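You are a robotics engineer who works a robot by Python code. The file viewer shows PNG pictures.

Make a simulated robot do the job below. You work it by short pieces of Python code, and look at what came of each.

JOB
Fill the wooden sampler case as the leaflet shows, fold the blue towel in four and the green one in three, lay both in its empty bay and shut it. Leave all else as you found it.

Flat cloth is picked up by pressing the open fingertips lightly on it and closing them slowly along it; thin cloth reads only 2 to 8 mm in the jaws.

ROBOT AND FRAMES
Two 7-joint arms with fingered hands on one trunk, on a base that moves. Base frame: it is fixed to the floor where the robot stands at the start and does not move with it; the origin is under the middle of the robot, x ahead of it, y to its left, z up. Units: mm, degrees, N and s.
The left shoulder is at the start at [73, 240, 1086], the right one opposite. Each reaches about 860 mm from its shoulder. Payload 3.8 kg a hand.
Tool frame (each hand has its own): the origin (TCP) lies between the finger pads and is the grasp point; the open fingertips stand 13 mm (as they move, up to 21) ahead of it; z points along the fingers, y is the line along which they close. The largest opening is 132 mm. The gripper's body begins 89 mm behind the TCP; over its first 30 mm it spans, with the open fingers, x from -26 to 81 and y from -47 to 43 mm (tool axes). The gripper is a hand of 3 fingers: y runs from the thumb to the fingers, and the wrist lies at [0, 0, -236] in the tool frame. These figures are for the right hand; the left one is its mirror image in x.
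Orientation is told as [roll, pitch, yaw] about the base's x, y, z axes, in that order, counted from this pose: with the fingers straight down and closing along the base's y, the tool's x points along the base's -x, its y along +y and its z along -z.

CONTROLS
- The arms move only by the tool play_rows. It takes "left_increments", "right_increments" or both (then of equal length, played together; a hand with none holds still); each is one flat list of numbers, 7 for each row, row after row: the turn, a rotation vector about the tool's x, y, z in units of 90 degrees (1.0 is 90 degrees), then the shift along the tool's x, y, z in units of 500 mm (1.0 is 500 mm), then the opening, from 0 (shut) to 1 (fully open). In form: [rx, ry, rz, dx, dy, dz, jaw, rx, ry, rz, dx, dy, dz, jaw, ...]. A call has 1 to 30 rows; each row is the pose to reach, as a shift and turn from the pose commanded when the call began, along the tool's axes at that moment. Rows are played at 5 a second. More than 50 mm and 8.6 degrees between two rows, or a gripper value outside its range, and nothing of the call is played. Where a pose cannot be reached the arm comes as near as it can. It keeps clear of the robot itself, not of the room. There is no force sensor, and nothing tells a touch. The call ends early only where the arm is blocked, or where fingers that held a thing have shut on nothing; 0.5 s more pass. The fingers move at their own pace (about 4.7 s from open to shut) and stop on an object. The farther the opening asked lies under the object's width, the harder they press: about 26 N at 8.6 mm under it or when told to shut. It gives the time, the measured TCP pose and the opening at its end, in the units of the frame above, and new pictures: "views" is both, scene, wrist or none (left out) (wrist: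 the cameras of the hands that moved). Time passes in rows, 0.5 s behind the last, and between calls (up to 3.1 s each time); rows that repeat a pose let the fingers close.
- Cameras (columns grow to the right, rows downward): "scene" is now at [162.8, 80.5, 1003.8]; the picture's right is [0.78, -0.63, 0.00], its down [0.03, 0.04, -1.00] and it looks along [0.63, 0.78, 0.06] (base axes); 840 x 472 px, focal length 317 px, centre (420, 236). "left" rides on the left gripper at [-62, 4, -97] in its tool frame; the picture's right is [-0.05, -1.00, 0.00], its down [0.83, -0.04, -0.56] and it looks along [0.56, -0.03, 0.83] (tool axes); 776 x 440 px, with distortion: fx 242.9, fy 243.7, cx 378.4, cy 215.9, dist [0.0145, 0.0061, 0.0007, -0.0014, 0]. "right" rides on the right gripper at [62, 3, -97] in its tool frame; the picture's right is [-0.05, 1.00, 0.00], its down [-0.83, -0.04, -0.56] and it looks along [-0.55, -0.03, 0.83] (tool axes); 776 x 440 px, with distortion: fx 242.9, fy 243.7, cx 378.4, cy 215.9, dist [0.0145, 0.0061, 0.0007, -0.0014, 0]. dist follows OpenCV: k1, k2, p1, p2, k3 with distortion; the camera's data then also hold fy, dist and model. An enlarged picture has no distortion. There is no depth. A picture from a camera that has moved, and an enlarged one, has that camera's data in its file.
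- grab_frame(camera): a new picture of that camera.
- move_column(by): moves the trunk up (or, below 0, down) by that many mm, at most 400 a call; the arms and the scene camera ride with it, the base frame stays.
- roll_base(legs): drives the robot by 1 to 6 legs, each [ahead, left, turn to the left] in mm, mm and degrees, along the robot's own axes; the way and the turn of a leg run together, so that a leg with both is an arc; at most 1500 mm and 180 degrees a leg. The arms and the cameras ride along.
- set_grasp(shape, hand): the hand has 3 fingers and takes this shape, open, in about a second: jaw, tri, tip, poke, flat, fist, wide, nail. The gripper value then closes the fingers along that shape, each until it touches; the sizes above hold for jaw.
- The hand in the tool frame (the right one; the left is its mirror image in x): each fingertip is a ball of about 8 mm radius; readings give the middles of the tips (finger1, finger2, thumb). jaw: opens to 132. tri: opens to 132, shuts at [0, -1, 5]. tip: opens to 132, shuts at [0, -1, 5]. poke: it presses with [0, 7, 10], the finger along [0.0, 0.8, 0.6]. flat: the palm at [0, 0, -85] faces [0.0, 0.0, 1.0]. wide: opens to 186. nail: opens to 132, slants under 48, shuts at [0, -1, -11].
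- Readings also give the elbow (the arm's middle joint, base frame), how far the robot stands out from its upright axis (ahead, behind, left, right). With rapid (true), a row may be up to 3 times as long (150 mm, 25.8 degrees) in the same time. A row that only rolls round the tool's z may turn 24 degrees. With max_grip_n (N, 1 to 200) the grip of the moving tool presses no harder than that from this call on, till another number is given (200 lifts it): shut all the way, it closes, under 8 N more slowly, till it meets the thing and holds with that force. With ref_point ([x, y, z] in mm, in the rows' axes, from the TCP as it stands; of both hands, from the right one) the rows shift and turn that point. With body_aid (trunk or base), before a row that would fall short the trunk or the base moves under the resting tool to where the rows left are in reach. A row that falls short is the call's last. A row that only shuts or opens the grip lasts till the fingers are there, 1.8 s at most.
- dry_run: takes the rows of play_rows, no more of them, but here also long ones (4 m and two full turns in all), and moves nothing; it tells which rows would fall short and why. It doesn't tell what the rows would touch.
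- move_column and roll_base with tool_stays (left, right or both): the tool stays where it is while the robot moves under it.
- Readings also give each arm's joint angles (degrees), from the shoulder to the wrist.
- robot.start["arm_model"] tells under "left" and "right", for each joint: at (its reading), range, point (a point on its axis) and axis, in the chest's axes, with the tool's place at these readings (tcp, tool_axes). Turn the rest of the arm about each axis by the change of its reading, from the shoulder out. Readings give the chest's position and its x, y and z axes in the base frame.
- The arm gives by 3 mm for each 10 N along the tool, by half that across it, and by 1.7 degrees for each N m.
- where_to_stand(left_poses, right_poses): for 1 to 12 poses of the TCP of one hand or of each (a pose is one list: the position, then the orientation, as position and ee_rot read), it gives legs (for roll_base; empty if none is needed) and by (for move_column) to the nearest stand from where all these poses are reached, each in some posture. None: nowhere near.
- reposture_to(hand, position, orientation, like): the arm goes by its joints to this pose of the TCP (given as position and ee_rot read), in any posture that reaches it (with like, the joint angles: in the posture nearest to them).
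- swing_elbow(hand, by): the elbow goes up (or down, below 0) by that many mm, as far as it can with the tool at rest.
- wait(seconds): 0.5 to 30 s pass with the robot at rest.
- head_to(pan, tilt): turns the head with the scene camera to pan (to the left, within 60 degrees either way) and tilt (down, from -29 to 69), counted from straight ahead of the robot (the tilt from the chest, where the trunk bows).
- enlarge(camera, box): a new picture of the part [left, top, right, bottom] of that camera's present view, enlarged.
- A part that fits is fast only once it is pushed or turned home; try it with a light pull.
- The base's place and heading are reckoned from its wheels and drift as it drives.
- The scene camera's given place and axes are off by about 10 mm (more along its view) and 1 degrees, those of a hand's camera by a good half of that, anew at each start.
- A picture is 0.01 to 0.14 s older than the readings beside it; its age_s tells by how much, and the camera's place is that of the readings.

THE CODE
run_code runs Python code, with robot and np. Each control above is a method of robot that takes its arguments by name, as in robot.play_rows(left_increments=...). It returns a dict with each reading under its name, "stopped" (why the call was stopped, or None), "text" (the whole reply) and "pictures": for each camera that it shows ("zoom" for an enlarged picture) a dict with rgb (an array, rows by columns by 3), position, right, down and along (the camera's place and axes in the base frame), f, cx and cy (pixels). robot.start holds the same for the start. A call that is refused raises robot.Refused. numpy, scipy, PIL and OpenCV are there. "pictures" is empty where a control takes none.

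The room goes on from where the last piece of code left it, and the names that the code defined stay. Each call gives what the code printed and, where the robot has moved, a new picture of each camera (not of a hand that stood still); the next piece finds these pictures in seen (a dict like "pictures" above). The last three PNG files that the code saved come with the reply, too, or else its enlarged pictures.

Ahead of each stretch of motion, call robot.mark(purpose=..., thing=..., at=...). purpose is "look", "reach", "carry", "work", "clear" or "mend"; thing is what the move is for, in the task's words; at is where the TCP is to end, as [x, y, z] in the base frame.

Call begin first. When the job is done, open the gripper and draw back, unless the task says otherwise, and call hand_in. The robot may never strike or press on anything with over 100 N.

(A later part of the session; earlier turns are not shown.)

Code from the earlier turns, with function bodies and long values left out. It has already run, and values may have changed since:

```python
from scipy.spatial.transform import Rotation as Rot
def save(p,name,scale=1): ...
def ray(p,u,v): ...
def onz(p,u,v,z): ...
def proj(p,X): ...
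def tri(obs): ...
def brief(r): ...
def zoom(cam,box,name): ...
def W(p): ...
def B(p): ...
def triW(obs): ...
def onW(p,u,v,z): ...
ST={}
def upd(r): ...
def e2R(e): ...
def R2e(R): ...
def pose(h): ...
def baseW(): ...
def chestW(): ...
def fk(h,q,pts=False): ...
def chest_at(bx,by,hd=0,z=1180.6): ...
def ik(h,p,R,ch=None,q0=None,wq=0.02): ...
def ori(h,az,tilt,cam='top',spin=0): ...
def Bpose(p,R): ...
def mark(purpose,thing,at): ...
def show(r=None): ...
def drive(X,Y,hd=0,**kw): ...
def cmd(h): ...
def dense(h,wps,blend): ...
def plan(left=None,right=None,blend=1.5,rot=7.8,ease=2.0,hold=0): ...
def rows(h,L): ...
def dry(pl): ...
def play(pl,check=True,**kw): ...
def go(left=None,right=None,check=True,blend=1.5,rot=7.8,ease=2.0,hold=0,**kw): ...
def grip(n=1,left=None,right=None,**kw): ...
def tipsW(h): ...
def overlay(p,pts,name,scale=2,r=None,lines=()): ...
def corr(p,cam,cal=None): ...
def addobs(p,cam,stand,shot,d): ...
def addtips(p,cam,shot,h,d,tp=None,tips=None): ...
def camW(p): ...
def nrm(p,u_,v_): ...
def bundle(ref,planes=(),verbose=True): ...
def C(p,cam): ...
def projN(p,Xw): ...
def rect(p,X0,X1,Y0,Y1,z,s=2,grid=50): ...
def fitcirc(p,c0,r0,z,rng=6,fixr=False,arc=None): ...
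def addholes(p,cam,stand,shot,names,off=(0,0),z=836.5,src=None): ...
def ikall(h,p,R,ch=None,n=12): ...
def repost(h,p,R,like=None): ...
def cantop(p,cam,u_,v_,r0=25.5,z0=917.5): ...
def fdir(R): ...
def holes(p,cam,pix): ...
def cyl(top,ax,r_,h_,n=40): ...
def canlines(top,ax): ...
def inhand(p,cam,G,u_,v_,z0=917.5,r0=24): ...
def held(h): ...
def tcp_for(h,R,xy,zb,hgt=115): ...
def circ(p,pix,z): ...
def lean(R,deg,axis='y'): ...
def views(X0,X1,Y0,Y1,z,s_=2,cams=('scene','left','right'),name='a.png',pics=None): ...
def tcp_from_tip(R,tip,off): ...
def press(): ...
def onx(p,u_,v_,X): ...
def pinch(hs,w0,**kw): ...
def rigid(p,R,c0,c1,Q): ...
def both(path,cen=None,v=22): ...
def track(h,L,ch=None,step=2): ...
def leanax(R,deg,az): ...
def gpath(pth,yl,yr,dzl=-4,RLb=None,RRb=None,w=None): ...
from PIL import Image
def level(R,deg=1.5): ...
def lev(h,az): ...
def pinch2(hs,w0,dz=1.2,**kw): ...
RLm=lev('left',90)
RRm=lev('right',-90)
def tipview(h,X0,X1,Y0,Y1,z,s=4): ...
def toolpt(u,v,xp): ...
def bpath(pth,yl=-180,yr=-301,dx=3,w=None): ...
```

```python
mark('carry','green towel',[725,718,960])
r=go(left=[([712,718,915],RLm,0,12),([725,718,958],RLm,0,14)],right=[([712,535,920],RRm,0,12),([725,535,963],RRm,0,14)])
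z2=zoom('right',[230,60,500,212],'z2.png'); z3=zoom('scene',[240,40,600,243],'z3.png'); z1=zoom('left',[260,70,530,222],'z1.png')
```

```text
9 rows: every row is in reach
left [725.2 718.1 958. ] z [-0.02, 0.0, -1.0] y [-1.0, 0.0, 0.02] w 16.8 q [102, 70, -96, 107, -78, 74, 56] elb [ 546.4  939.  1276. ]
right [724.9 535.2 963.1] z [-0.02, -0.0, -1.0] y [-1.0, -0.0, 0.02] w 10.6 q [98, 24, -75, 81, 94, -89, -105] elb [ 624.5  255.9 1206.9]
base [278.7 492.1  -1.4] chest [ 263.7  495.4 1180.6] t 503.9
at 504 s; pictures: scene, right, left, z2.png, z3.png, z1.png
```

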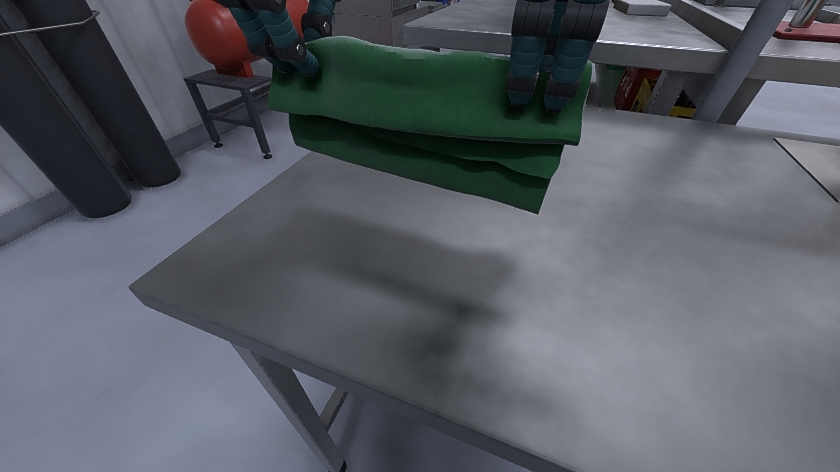

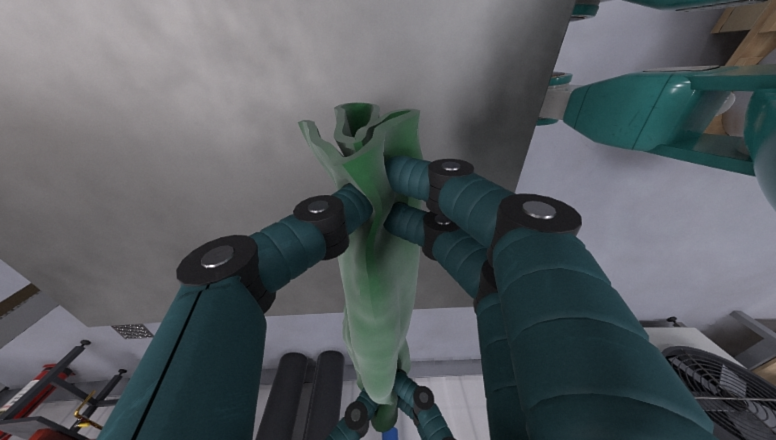

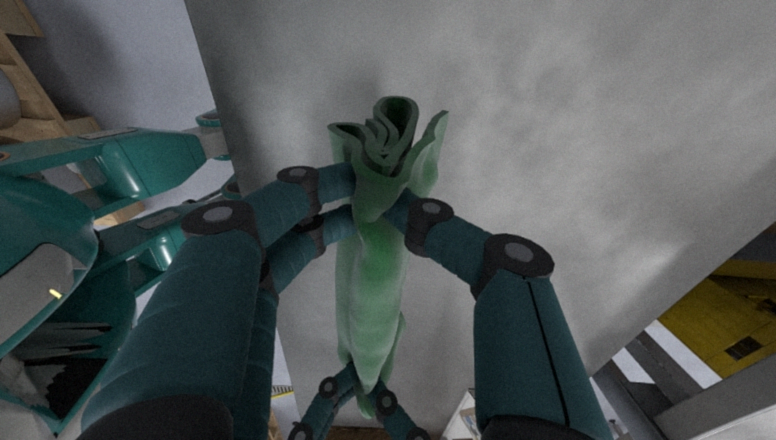

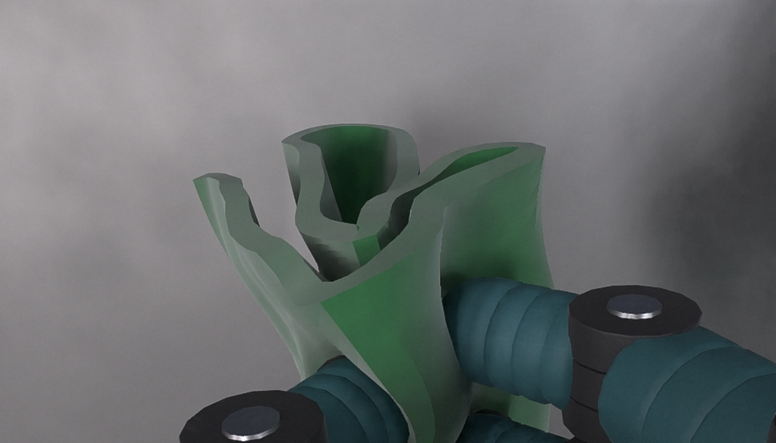

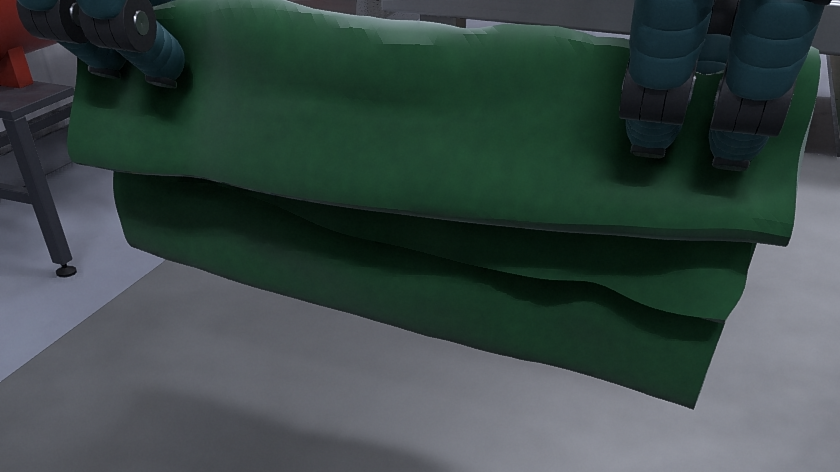

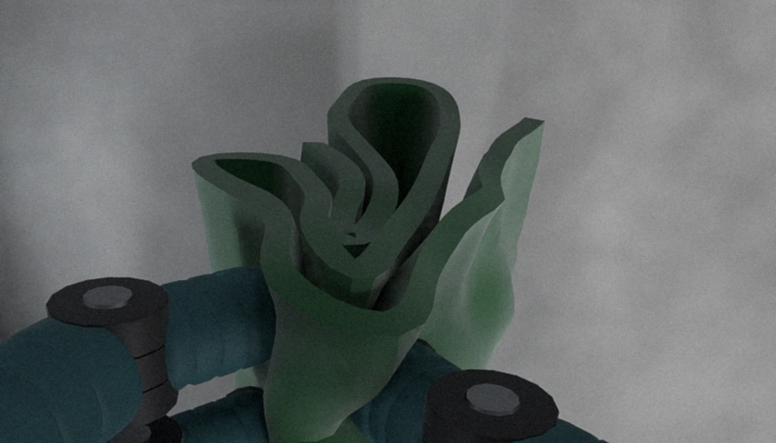

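```python
mark('mend','green towel',[690,535,828])
pth=[(765,945,0,16),(752,916,-5,12),(705,884,-15,12),(693,858,-15,8)]
r=go(**gpath(pth,718,535,dzl=-5,RLb=RLm,RRb=RRm))
z2=zoom('right',[190,60,500,235],'z2.png'); z3=zoom('scene',[250,150,570,330],'z3.png')
```

```text
16 rows: every row is in reach
left [692.8 717.7 852.8] z [-0.28, 0.0, -0.96] y [-0.96, -0.0, 0.28] w 15.2 q [91, 60, -100, 95, -72, 73, 48] elb [ 578.4  912.8 1214.7]
right [693.2 534.6 857.7] z [-0.29, -0.0, -0.96] y [-0.96, -0.0, 0.29] w 9.9 q [88, 17, -78, 67, 97, -88, -115] elb [ 617.4  277.3 1133. ]
base [278.7 492.1  -1.4] chest [ 263.2  495.3 1181. ] t 508.1
at 508 s; pictures: scene, right, left, z2.png, z3.png
```

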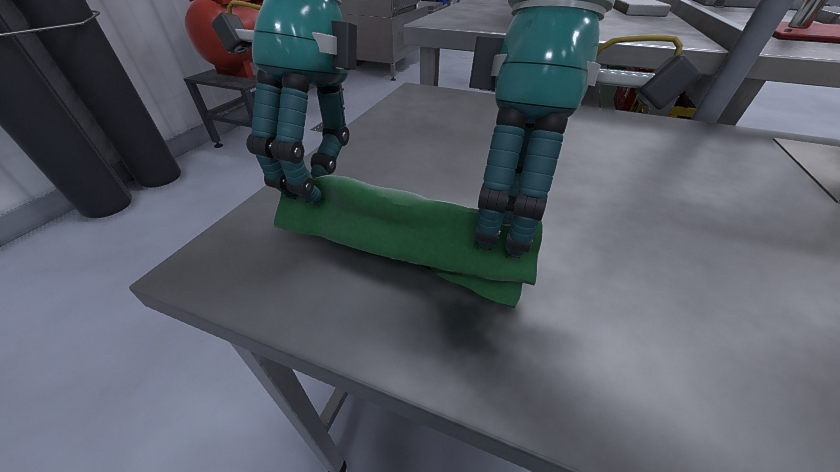

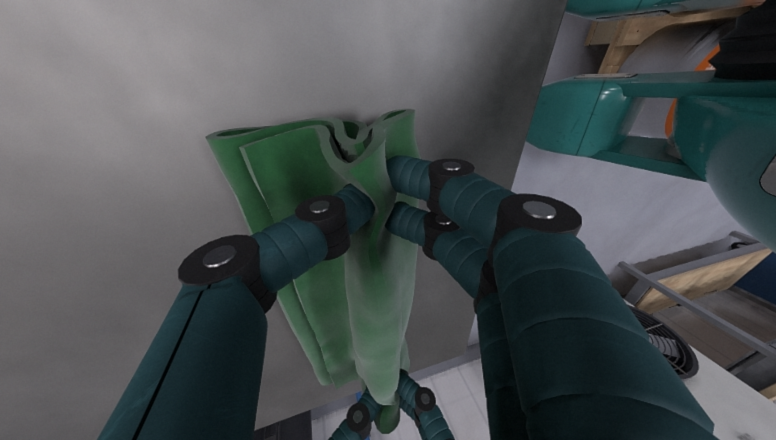

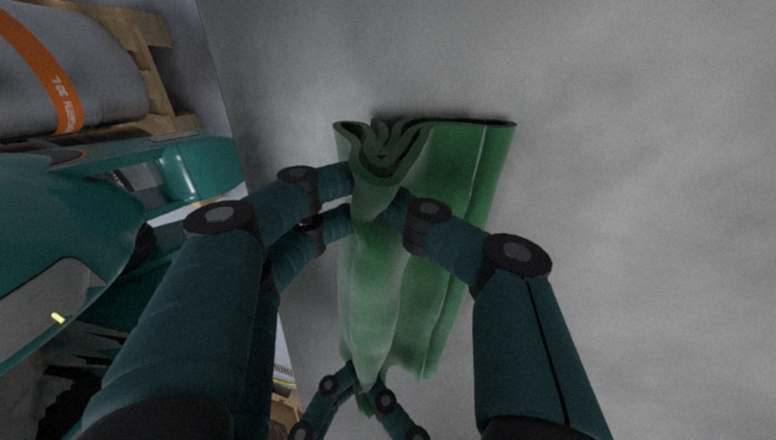

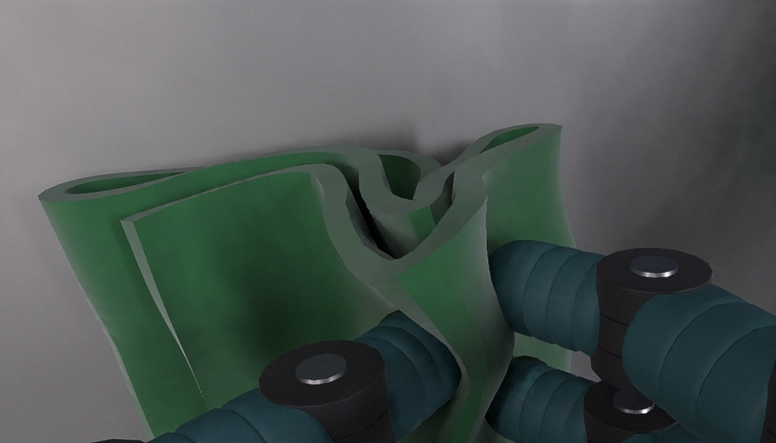

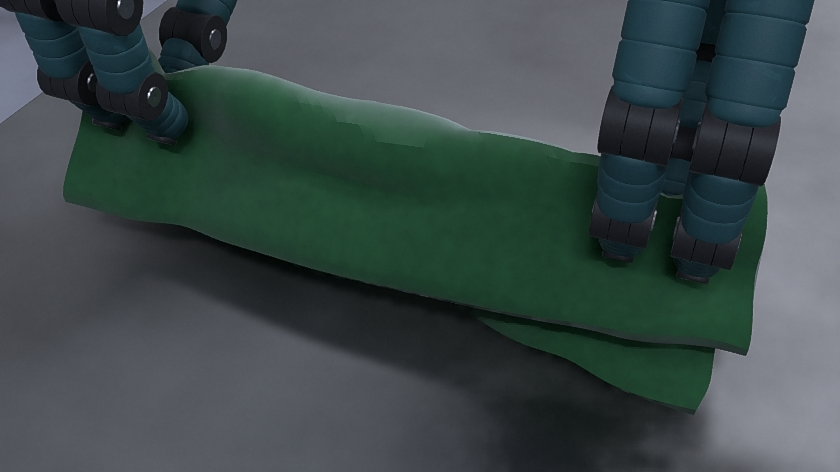

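```python
pth=[(695,840,-9,7),(697,826,0,5)]
r=go(**gpath(pth,718,535,dzl=-5,RLb=RLm,RRb=RRm)); print(press())
z2=zoom('right',[150,60,510,260],'z2.png'); z3=zoom('scene',[250,170,570,350],'z3.png'); z1=zoom('left',[240,60,600,260],'z1.png')
```

```text
8 rows: every row is in reach
left [696.4 717.1 822.8] z [-0.02, -0.01, -1.0] y [-1.0, 0.0, 0.02] w 14.9 q [89, 64, -102, 108, -92, 59, 63] elb [ 564.4  932.6 1214. ]
right [696.3 535.9 828.7] z [-0.03, -0.0, -1.0] y [-1.0, -0.0, 0.03] w 9.9 q [88, 20, -84, 82, 84, -77, -102] elb [ 619.   258.4 1135. ]
base [278.7 492.1  -1.4] chest [ 262.8  495.3 1180.7] t 510.1
{'left': [-0.6, -0.9, 1.8], 'right': [-0.7, 0.9, 2.7]}
at 510 s; pictures: scene, right, left, z2.png, z3.png, z1.png
```

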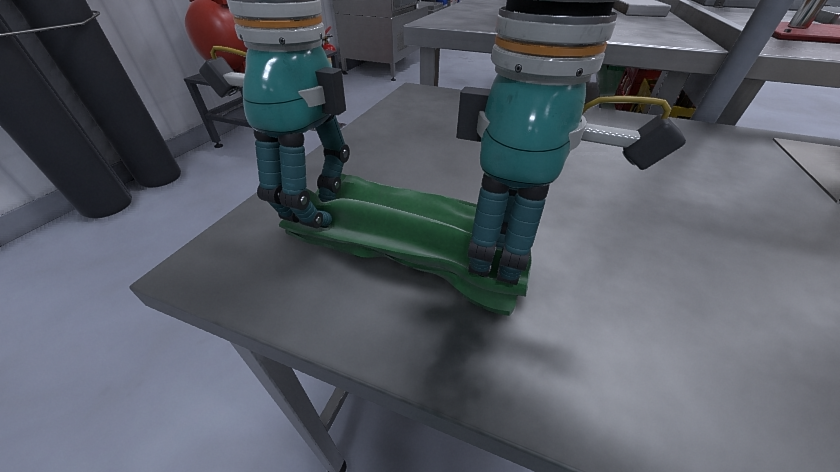

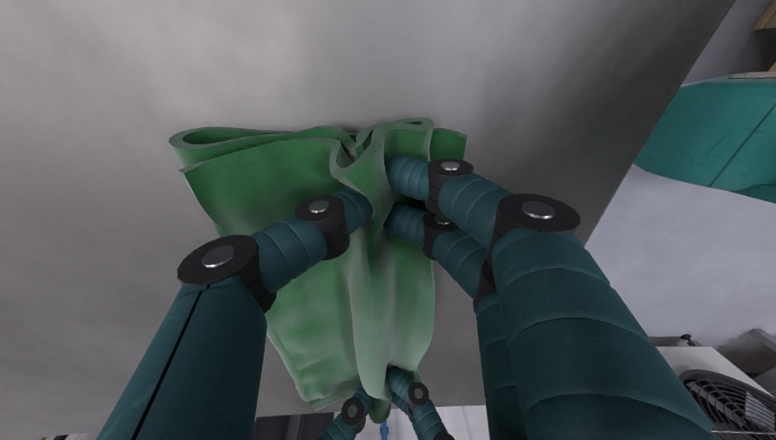

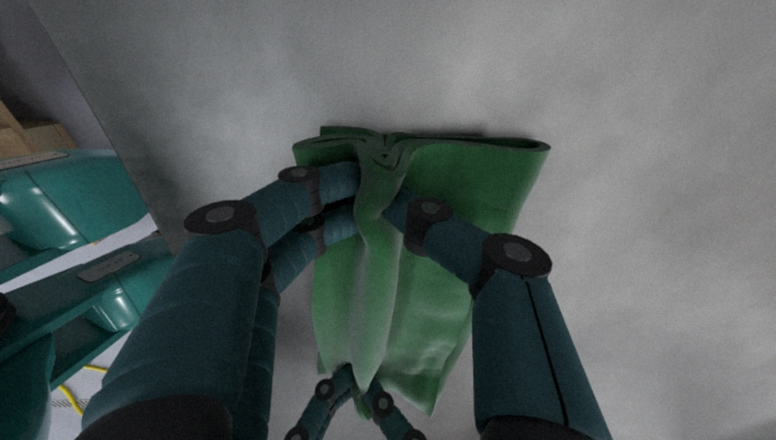

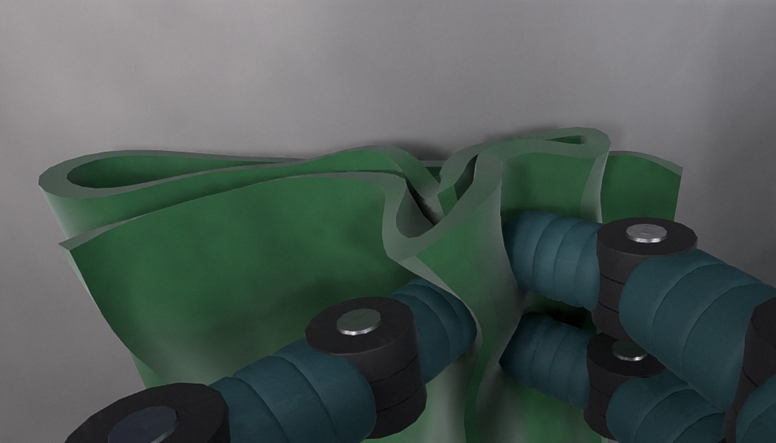

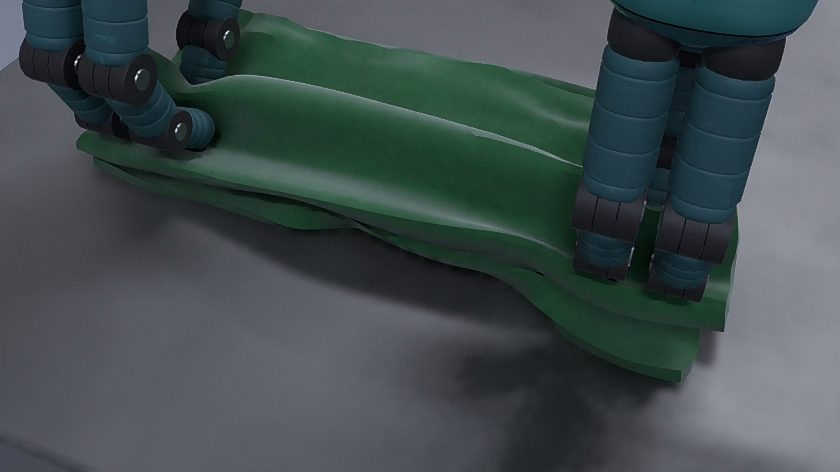

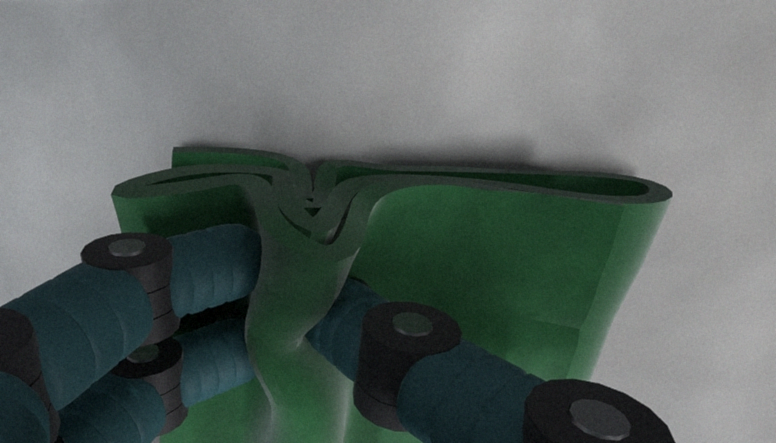

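```python
p_,R_=cmd('right')
pl={'right':[(np.array([696,535,z_]),R_,w/132) for z_,w in [(826,20),(825,26),(824.5,32),(824.5,38),(825,44),(829,48),(834,54),(836,60)]]}
r=play(pl,False); show(r); print(press())
z2=zoom('right',[150,60,510,260],'z2.png'); z3=zoom('scene',[250,170,570,350],'z3.png')
```

```text
left [697.  717.9 822.8] z [-0.02, -0.0, -1.0] y [-1.0, 0.0, 0.02] w 14.9 q [89, 64, -102, 108, -92, 59, 63] elb [ 563.6  933.9 1214.1]
right [696.  534.1 836.2] z [-0.03, -0.0, -1.0] y [-1.0, -0.0, 0.03] w 45.5 q [88, 21, -84, 83, 84, -78, -101] elb [ 619.2  255.4 1139. ]
base [278.7 492.1  -1.4] chest [ 263.6  495.1 1180.4] t 513.6
{'left': [0.0, -0.1, 1.8], 'right': [0.0, -0.9, 0.2]}
at 514 s; pictures: scene, right, z2.png, z3.png
```

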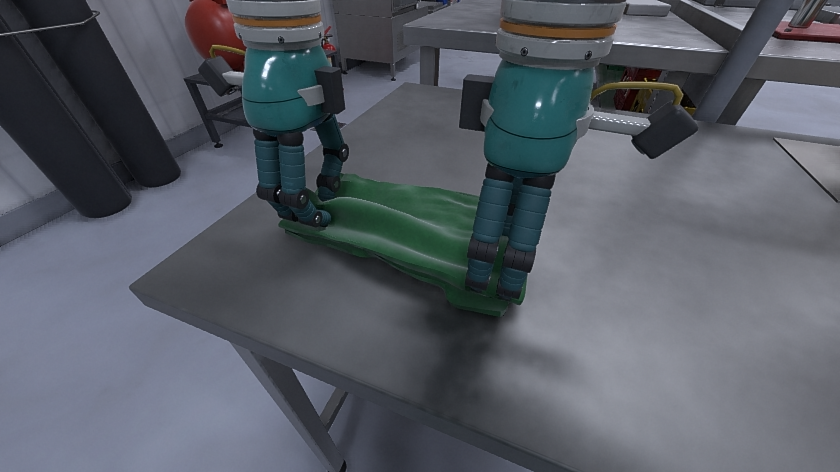

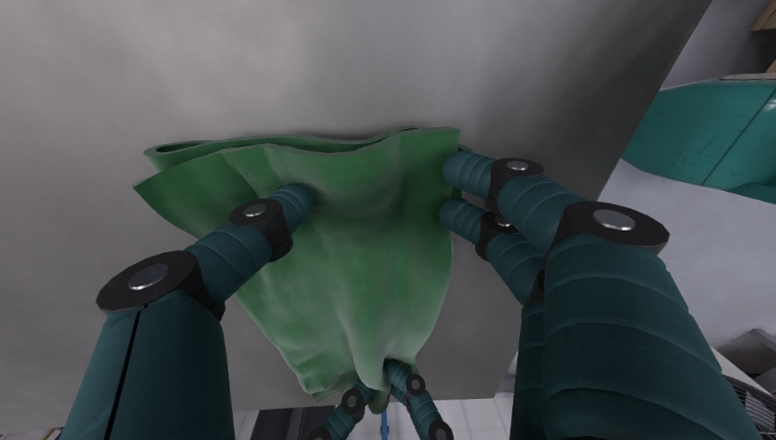

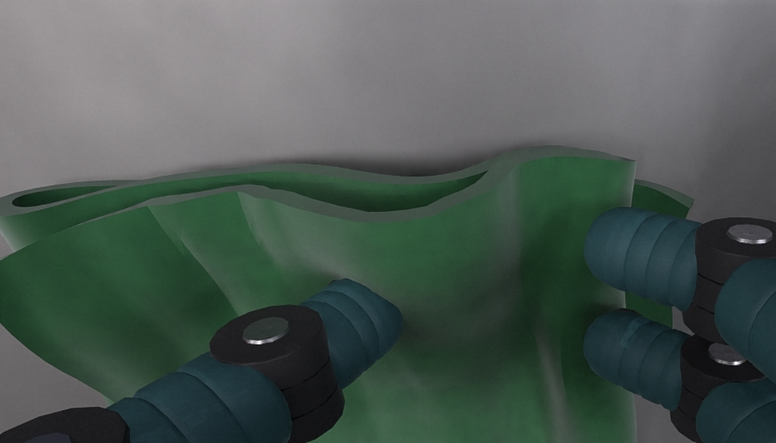

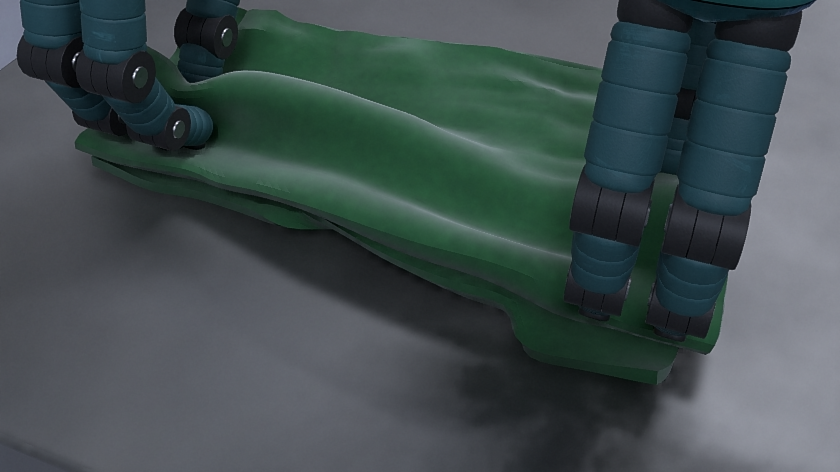

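```python
Image.fromarray(tipview('right',620,830,470,600,812,4)).save('r.png')
```

```text
at 514 s; pictures: r.png
```

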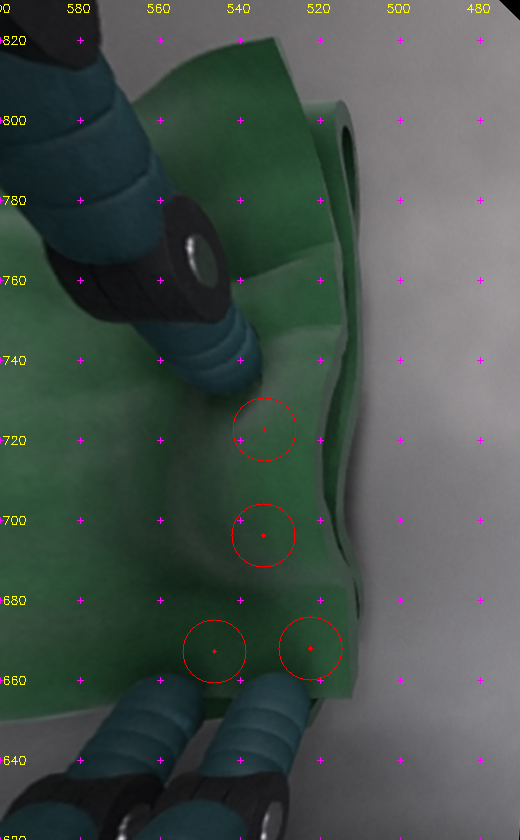

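```python
r=go(right=[([708,548,836],RRm,60,9),([708,548,820.5],RRm,60,5)],hold=1); print(press(),tipsW('right'))
pinch2(['right'],60,dz=0.0)
z2=zoom('right',[150,60,510,260],'z2.png'); z3=zoom('scene',[250,170,570,350],'z3.png')
```

```text
9 rows: every row is in reach
left [696.8 717.8 822.6] z [-0.02, -0.0, -1.0] y [-1.0, 0.0, 0.02] w 14.9 q [89, 64, -102, 108, -92, 59, 63] elb [ 563.5  932.8 1214.1]
right [707.8 548.3 825.2] z [-0.03, 0.0, -1.0] y [-1.0, -0.0, 0.03] w 60.1 q [88, 17, -84, 77, 84, -78, -104] elb [ 617.6  274.2 1131. ]
base [278.7 492.1  -1.4] chest [ 262.5  495.1 1180.6] t 515.9
{'left': [-0.2, -0.2, 1.6], 'right': [-0.2, 0.3, 4.7]} [array([669.8, 535.8, 821.5]), array([669.1, 560.8, 821.3]), array([746.7, 548.1, 820.1])]
left [696.9 717.9 822.8] z [-0.02, -0.0, -1.0] y [-1.0, 0.0, 0.02] w 14.9 q [89, 64, -102, 108, -92, 59, 63] elb [ 563.8  933.9 1214. ]
right [707.  548.3 824.2] z [-0.03, 0.0, -1.0] y [-1.0, -0.0, 0.03] w 20.5 q [88, 17, -84, 77, 84, -78, -104] elb [ 617.5  274.  1130.1]
base [278.7 492.1  -1.4] chest [ 262.7  495.2 1180.5] t 520.3
{'left': [-0.1, -0.1, 1.8], 'right': [-1.0, 0.3, 3.7]} {'right': [[11.7, 14.6, 3.7], [-12.1, 16.7, 4.7], [0.2, -13.8, 1.7]]}
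at 520 s; pictures: scene, right, z2.png, z3.png
```

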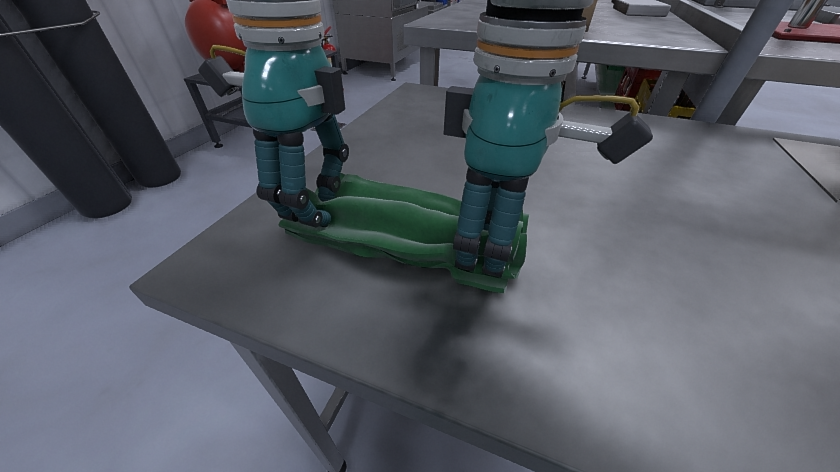

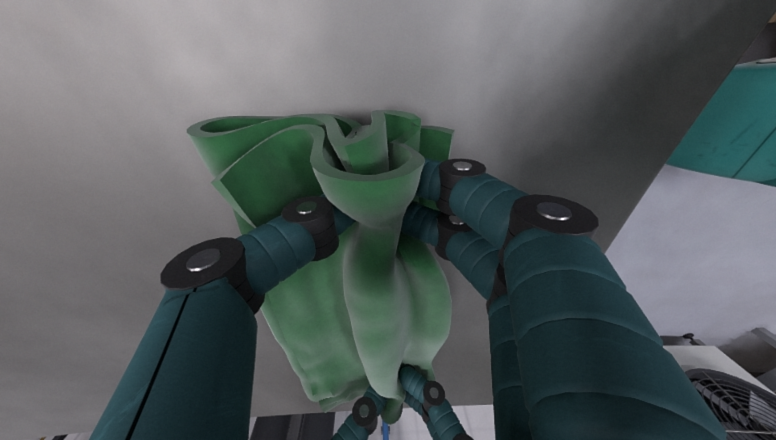

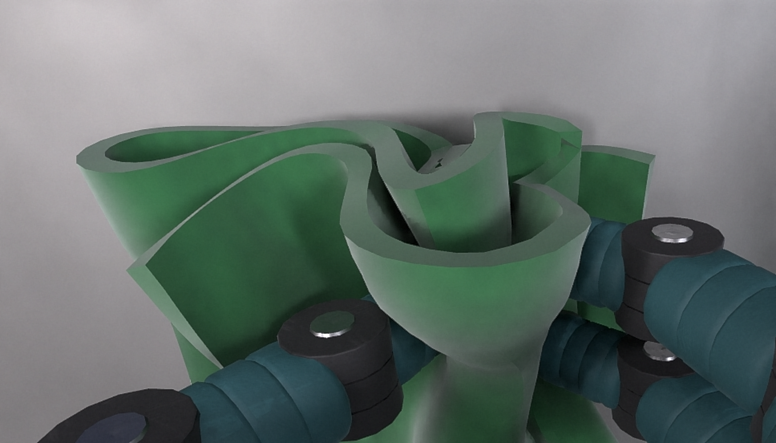

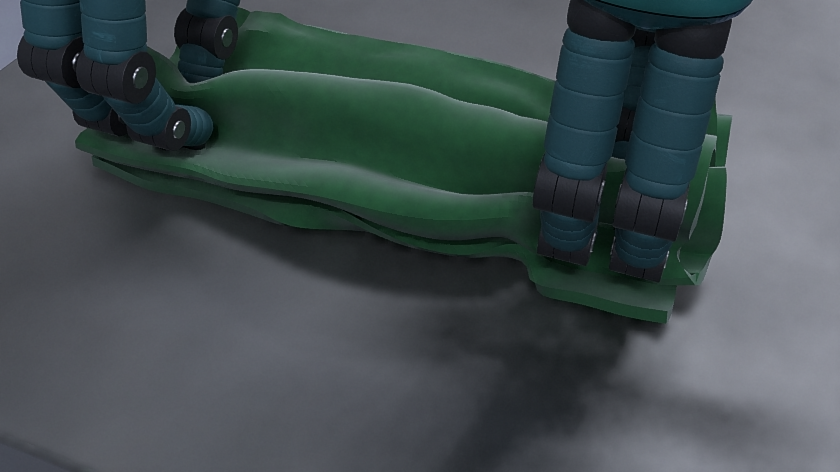

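```python
mark('carry','green towel',[725,718,958])
r=go(left=[([699,718,850],RLm,0,9),([710,718,905],RLm,0,14),([725,718,958],RLm,0,16)],right=[([707,548,855],RRm,0,9),([714,548,910],RRm,0,14),([727,548,963],RRm,0,16)])
z2=zoom('right',[230,60,500,212],'z2.png'); z3=zoom('scene',[240,30,600,233],'z3.png')
```

```text
14 rows: every row is in reach
left [725.  718.3 958.4] z [-0.02, 0.0, -1.0] y [-1.0, 0.0, 0.02] w 14.9 q [102, 70, -96, 106, -77, 73, 56] elb [ 546.6  939.1 1278.1]
right [727.1 548.3 963.4] z [-0.03, -0.0, -1.0] y [-1.0, -0.01, 0.03] w 18.8 q [99, 22, -75, 77, 94, -89, -106] elb [ 623.9  270.6 1206.1]
base [278.7 492.1  -1.4] chest [ 263.3  495.4 1180.8] t 523.6
at 524 s; pictures: scene, right, left, z2.png, z3.png
```

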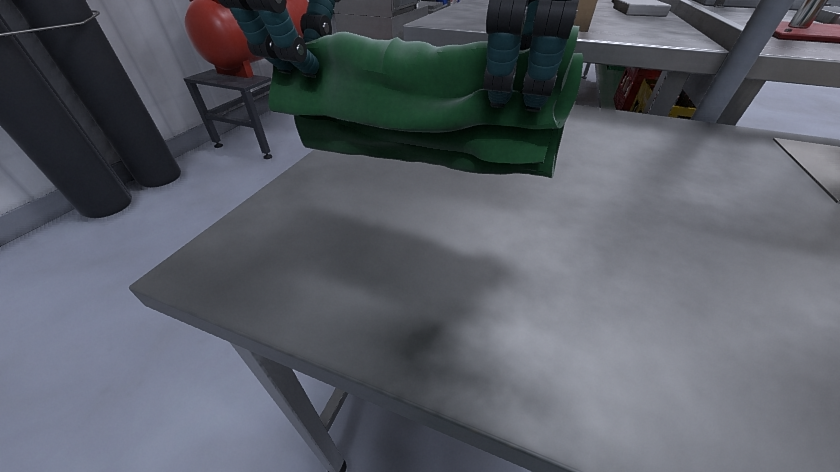

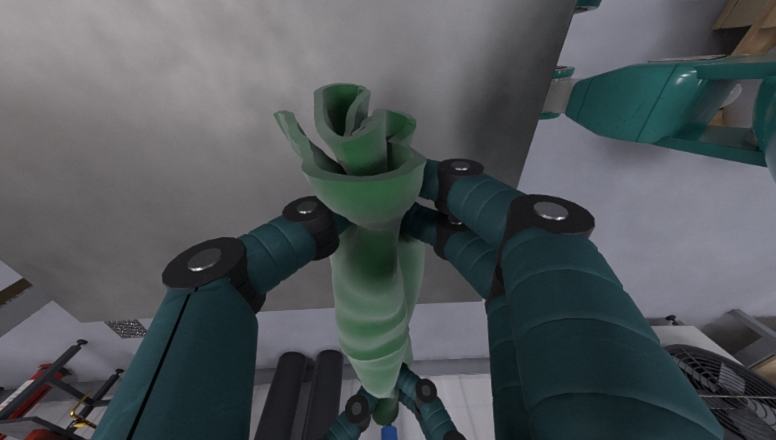

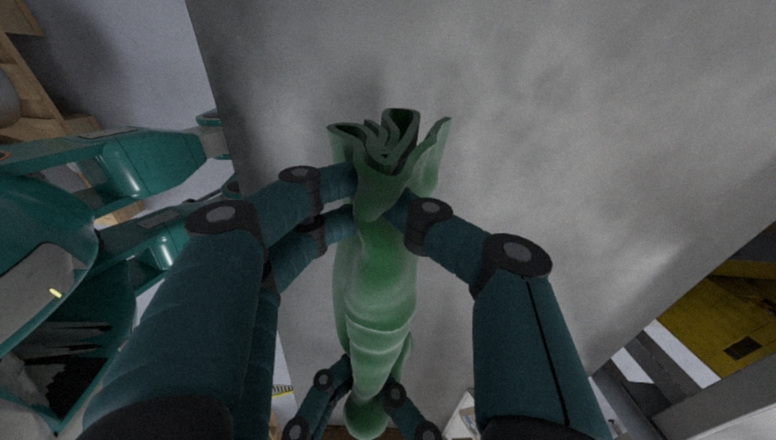

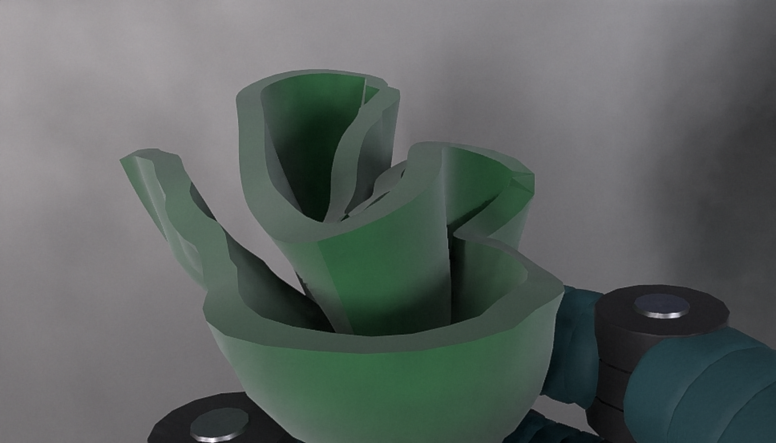

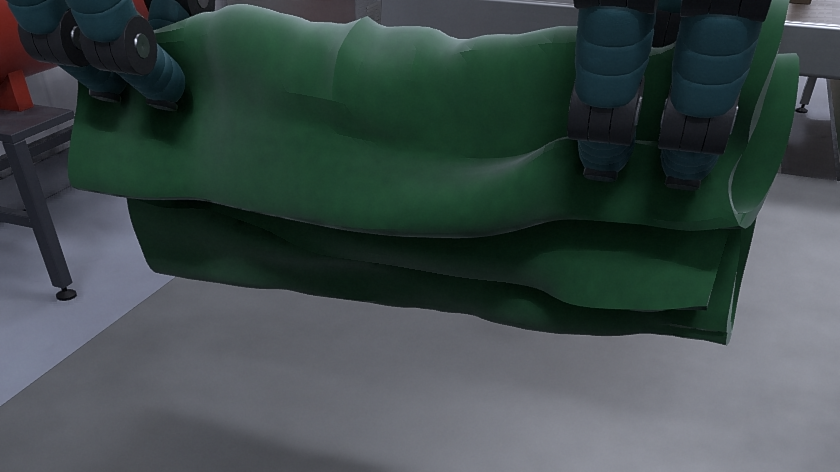

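```python
wl,wr=[],[]
for cen,ang,sp in [([730,610,990],-15,174),([738,545,1008],-50,178),([745,475,1012],-90,181)]:
    Q=Rot.from_euler('z',ang,degrees=True).as_matrix(); c=np.array(cen,float)
    wl.append((c+Q@np.array([0,sp/2,-2.5]),Q@RLm,None,24)); wr.append((c+Q@np.array([0,-sp/2,2.5]),Q@RRm,None,24))
mark('carry','green towel',wl[-1][0])
r=go(left=wl,right=wr,rot=6.5)
```

```text
16 rows: every row is in reach
left [ 834.1  474.1 1009.5] z [-0.0, 0.03, -1.0] y [0.0, 1.0, 0.03] w 14.2 q [108, 21, -85, 50, -76, 89, -38] elb [ 628.4  684.6 1251. ]
right [ 655.9  474.8 1014.4] z [0.0, 0.02, -1.0] y [0.01, 1.0, 0.02] w 18.2 q [102, 41, -74, 107, 100, -87, -3] elb [ 608.3  173.6 1253.1]
base [278.7 492.1  -1.4] chest [ 263.7  495.4 1180.4] t 527.5
at 528 s; pictures: scene, right, left
```

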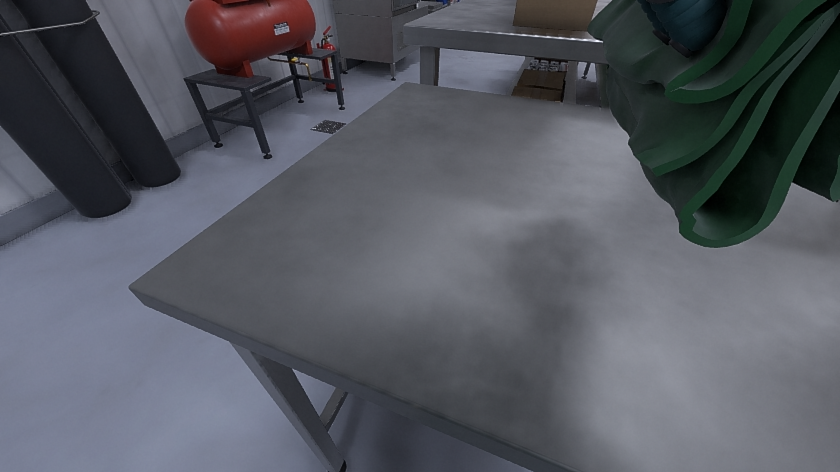

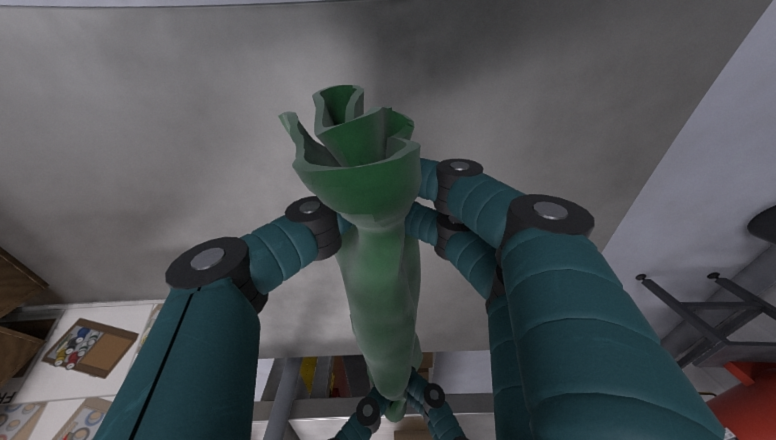

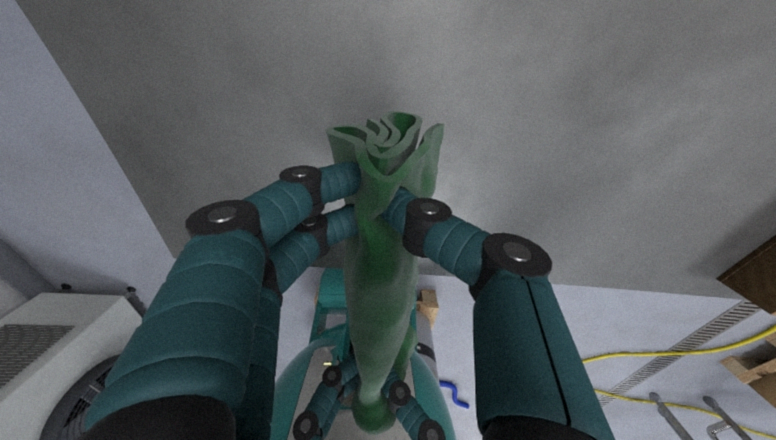

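```python
mark('carry','green towel',[820,-265,1010])
upd(robot.head_to(pan=0,tilt=42))
r=drive(264,-222,0); show(r)
```

```text
left [ 820.8 -264.9 1009.6] z [-0.0, 0.03, -1.0] y [0.01, 1.0, 0.03] w 14.2 q [108, 21, -85, 50, -76, 89, -38] elb [ 615.7  -53.  1251. ]
right [ 642.8 -263.9 1014.4] z [0.0, 0.02, -1.0] y [0.01, 1.0, 0.02] w 18.2 q [102, 41, -74, 107, 100, -87, -3] elb [ 594.6 -563.8 1253.1]
base [ 263.  -237.3   -1.7] chest [ 251.  -241.2 1180.3] t 535.4
at 535 s; pictures: scene, right, left
```

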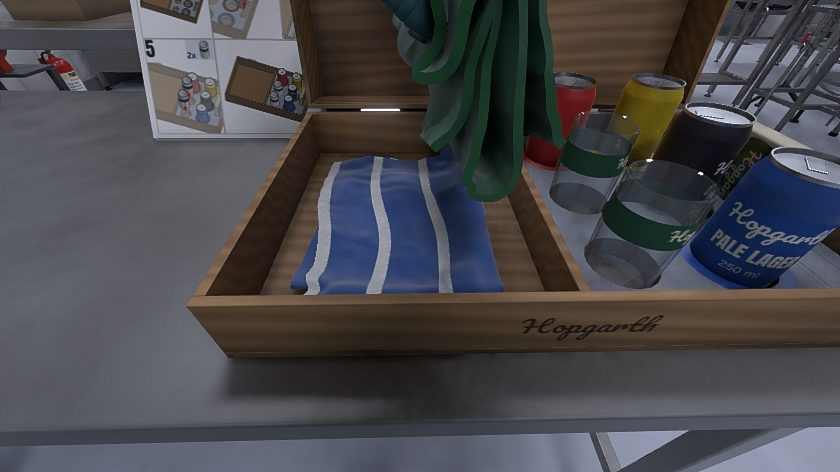

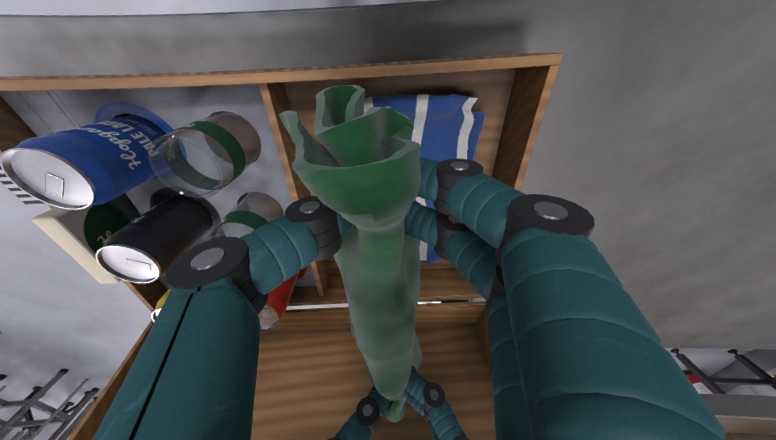

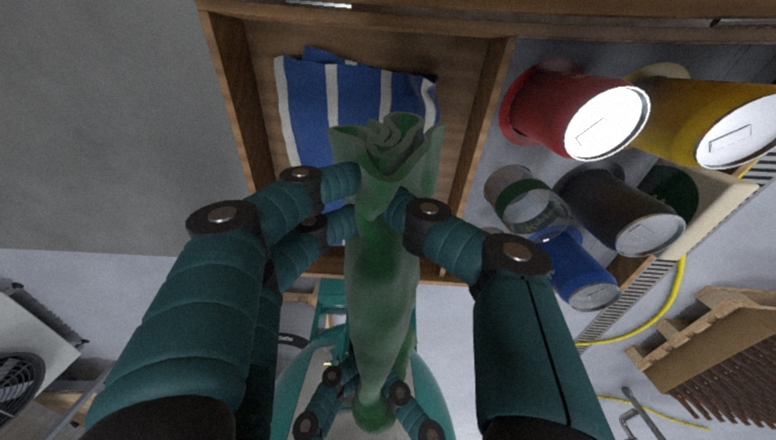

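```python
cs=C(seen['scene'],'scene'); cl=C(seen['left'],'left'); cr=C(seen['right'],'right')
print('scene: inner near-left',onW(cs,205,295,866),'inner far-left',onW(cs,313,113,866),'div near',onW(cs,579,290,860))
print('right cam: inner near-left',onW(cr,549,66,868),'div near',onW(cr,268,85,862))
print('left cam: inner far-left',onW(cl,210,12,864),'div far',onW(cl,506,38,858))
print('blue: left cam far-left',onW(cl,275,56,818),'far right',onW(cl,437,80,825),' right cam near-left',onW(cr,477,98,822))
print('fold bottom',triW([(cs,490,200),(cr,340,86)]))
print('top free end',triW([(cs,562,143),(cr,286,113)]))
print('near fold',triW([(cs,424,82),(cr,410,122)]))
for uv in [(490,200),(562,143),(424,82),(436,150),(421,135)]: print(uv,[np.round(onx(cs,*uv,X),0) for X in (600,615,630)])
z=zoom('scene',[340,0,680,210],'z1.png')
```

```text
scene: inner near-left [ 609.9 -115.9  866. ] inner far-left [ 909.3 -121.7  866. ] div near [ 610.1 -356.7  860. ]
right cam: inner near-left [ 611.5 -115.3  868. ] div near [ 608.6 -354.8  862. ]
left cam: inner far-left [ 900.7 -129.4  864. ] div far [ 894.  -366.7  858. ]
blue: left cam far-left [ 873.5 -156.4  818. ] far right [ 859.9 -321.6  825. ]  right cam near-left [ 639.2 -153.9  822. ]
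fold bottom (array([ 605.6, -282.6,  938.1]), [0.4, 0.4])
top free end (array([ 613.5, -311.9,  963.2]), [1.6, 1.6])
near fold (array([ 616.9, -248.2,  988.7]), [2.3, 2.3])
(490, 200) [array([ 600., -281.,  942.]), array([ 615., -286.,  931.]), array([ 630., -291.,  921.])]
(562, 143) [array([ 600., -306.,  970.]), array([ 615., -314.,  963.]), array([ 630., -323.,  955.])]
(424, 82) [array([ 600., -250.,  993.]), array([ 615., -250.,  989.]), array([ 630., -251.,  985.])]
(436, 150) [array([ 600., -255.,  967.]), array([ 615., -257.,  960.]), array([ 630., -258.,  952.])]
(421, 135) [array([ 600., -249.,  974.]), array([ 615., -250.,  967.]), array([ 630., -250.,  960.])]
at 535 s; pictures: z1.png
```

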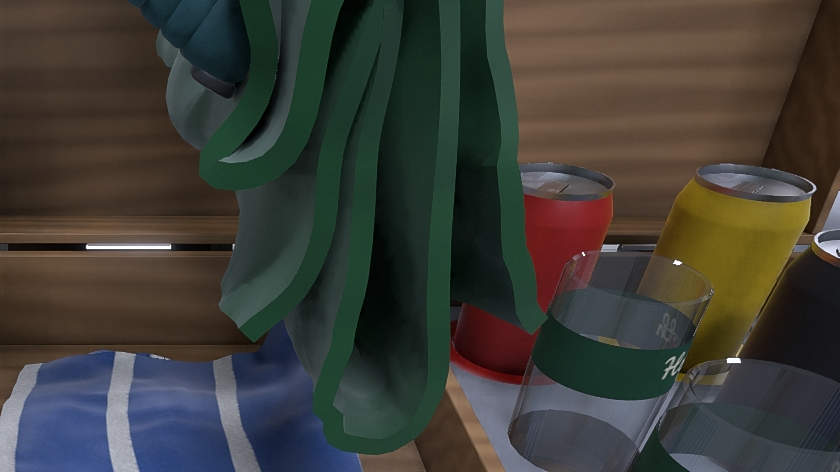

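```python
RL3=lev('left',0); RR3=lev('right',180)
def ypath(pth,xl=843,xr=665,w=None):
    return dict(left=[([xl,Y+dy,z-5],lean(RL3,t,'x'),w,v) for Y,z,t,dy,v in pth],right=[([xr,Y,z],lean(RR3,t,'x'),w,v) for Y,z,t,dy,v in pth])
print(lean(RL3,30,'x')[:,2].round(2).tolist())
pthA=[(-278,975,0,0,18),(-289,935,0,0,14),(-286,913,3,2,10),(-270,896,10,6,9),(-246,877,24,9,9),(-227,861,33,10,7)]
plA=plan(**ypath(pthA)); ok=dry(plA)
for h in('left','right'): print(h,track(h,plA[h],step=5))
```

```text
[0.0, 0.52, -0.85]
21 rows: left hand would fall short: row 12, 13, 14, 15, 16, 17, 18, 19, 20, 21 (row 12: the arm is stretched; short by 8.0 mm and 3.0 degrees; the last pose is in reach with the trunk moved by -100.0 mm; with body_aid the robot looks for a place from which the rows are in reach)
left [([108, 20, -86, 49, -75, 88, -39], 0.0, [616.0, -57.0, 1250.0]), ([103, 9, -88, 31, -76, 85, -47], 0.1, [607.0, -109.0, 1203.0]), ([100, -2, -92, 14, -80, 87, -53], 1.1, [586.0, -156.0, 1166.0]), ([98, -6, -98, 11, -88, 91, -52], 17.0, [573.0, -172.0, 1142.0]), ([95, -8, -101, 11, -95, 94, -50], 28.5, [567.0, -176.0, 1125.0]), ([95, -8, -99, 11, -97, 94, -50], 28.5, [567.0, -176.0, 1125.0])]
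right [([102, 41, -75, 107, 100, -86, -4], 0.0, [594.0, -565.0, 1255.0]), ([96, 42, -80, 106, 93, -81, -8], 0.0, [594.0, -580.0, 1221.0]), ([90, 43, -81, 107, 88, -72, -10], 0.0, [589.0, -597.0, 1187.0]), ([80, 46, -78, 108, 86, -57, -15], 0.0, [572.0, -625.0, 1144.0]), ([73, 46, -76, 106, 86, -48, -21], 0.0, [559.0, -635.0, 1111.0]), ([73, 46, -76, 106, 86, -48, -21], 0.0, [559.0, -635.0, 1111.0])]
at 535 s; pictures: scene
```

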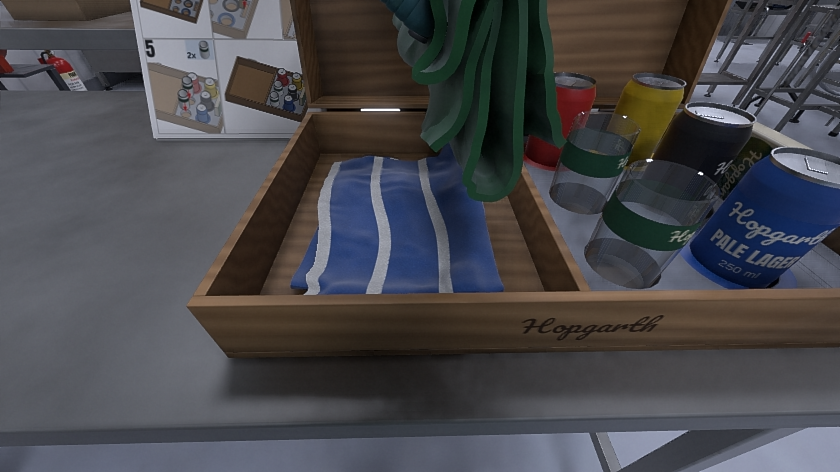

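```python
mark('carry','green towel',[821,-265,1010])
r=drive(290,-340,-1.7,tool_stays='both'); show(r)
plA=plan(**ypath(pthA)); ok=dry(plA)
for h in('left','right'): print(h,track(h,plA[h],step=7))
```

```text
left [ 821.9 -268.3 1010.1] z [0.0, 0.02, -1.0] y [0.02, 1.0, 0.02] w 14.2 q [105, 42, -85, 78, -77, 86, -33] elb [ 637.6  -38.6 1265.1]
right [ 645.2 -265.5 1014.2] z [0.0, 0.02, -1.0] y [0.02, 1.0, 0.02] w 18.2 q [106, 24, -74, 97, 99, -88, 4] elb [ 634.2 -570.  1252.2]
base [ 294.1 -347.9   -1.7] chest [ 279.1 -344.3 1180.3] t 538.4
21 rows: every row is in reach
left [([105, 42, -86, 77, -76, 85, -34], 0.0, [638.0, -41.0, 1265.0]), ([99, 33, -90, 67, -81, 80, -35], 0.0, [651.0, -78.0, 1216.0]), ([99, 24, -99, 59, -86, 86, -34], 0.0, [653.0, -123.0, 1197.0]), ([97, 17, -106, 51, -90, 92, -35], 0.0, [648.0, -159.0, 1172.0])]
right [([107, 24, -75, 97, 100, -86, 4], 0.0, [634.0, -571.0, 1254.0]), ([98, 26, -82, 98, 91, -78, 1], 0.0, [638.0, -594.0, 1205.0]), ([87, 29, -80, 102, 81, -61, -1], 0.0, [631.0, -633.0, 1147.0]), ([78, 30, -79, 102, 76, -48, -5], 0.0, [617.0, -653.0, 1102.0])]
at 538 s; pictures: scene, left
```

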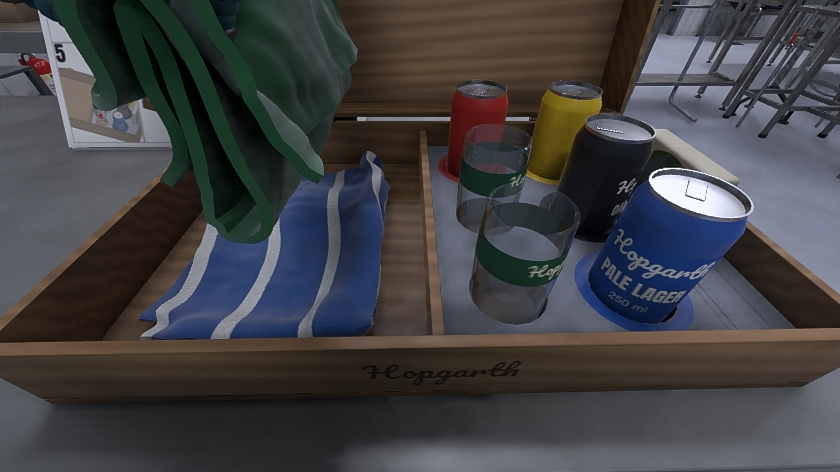

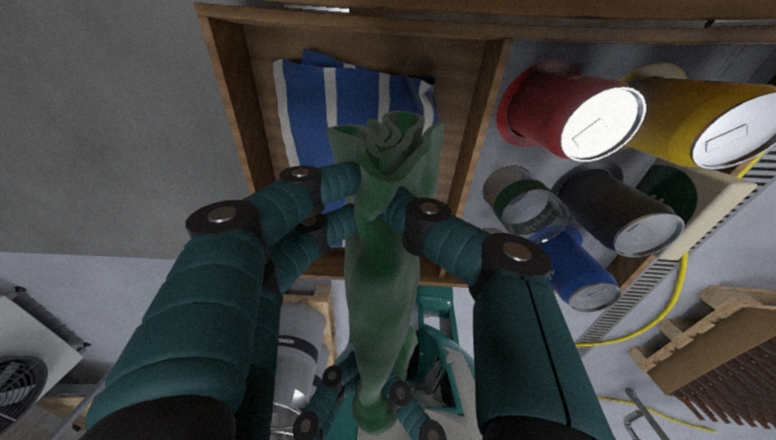

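```python
cs=C(seen['scene'],'scene'); cl=C(seen['left'],'left'); pr=robot.grab_frame(camera='right')['pictures']['right']; cr=C(pr,'right'); save(pr,'r.png')
print('left cam: inner far-left',onW(cl,208,17,864),'div far',onW(cl,503,41,858))
print('scene div near',onW(cs,433,335,860),'div far',onW(cs,420,131,860),'front inner',onW(cs,200,340,866))
```

```text
left cam: inner far-left [ 900.2 -130.9  864. ] div far [ 892.7 -369.9  858. ]
scene div near [ 608.6 -361.3  860. ] div far [ 892.4 -367.3  860. ] front inner [ 607.2 -231.9  866. ]
at 539 s; pictures: r.png
```

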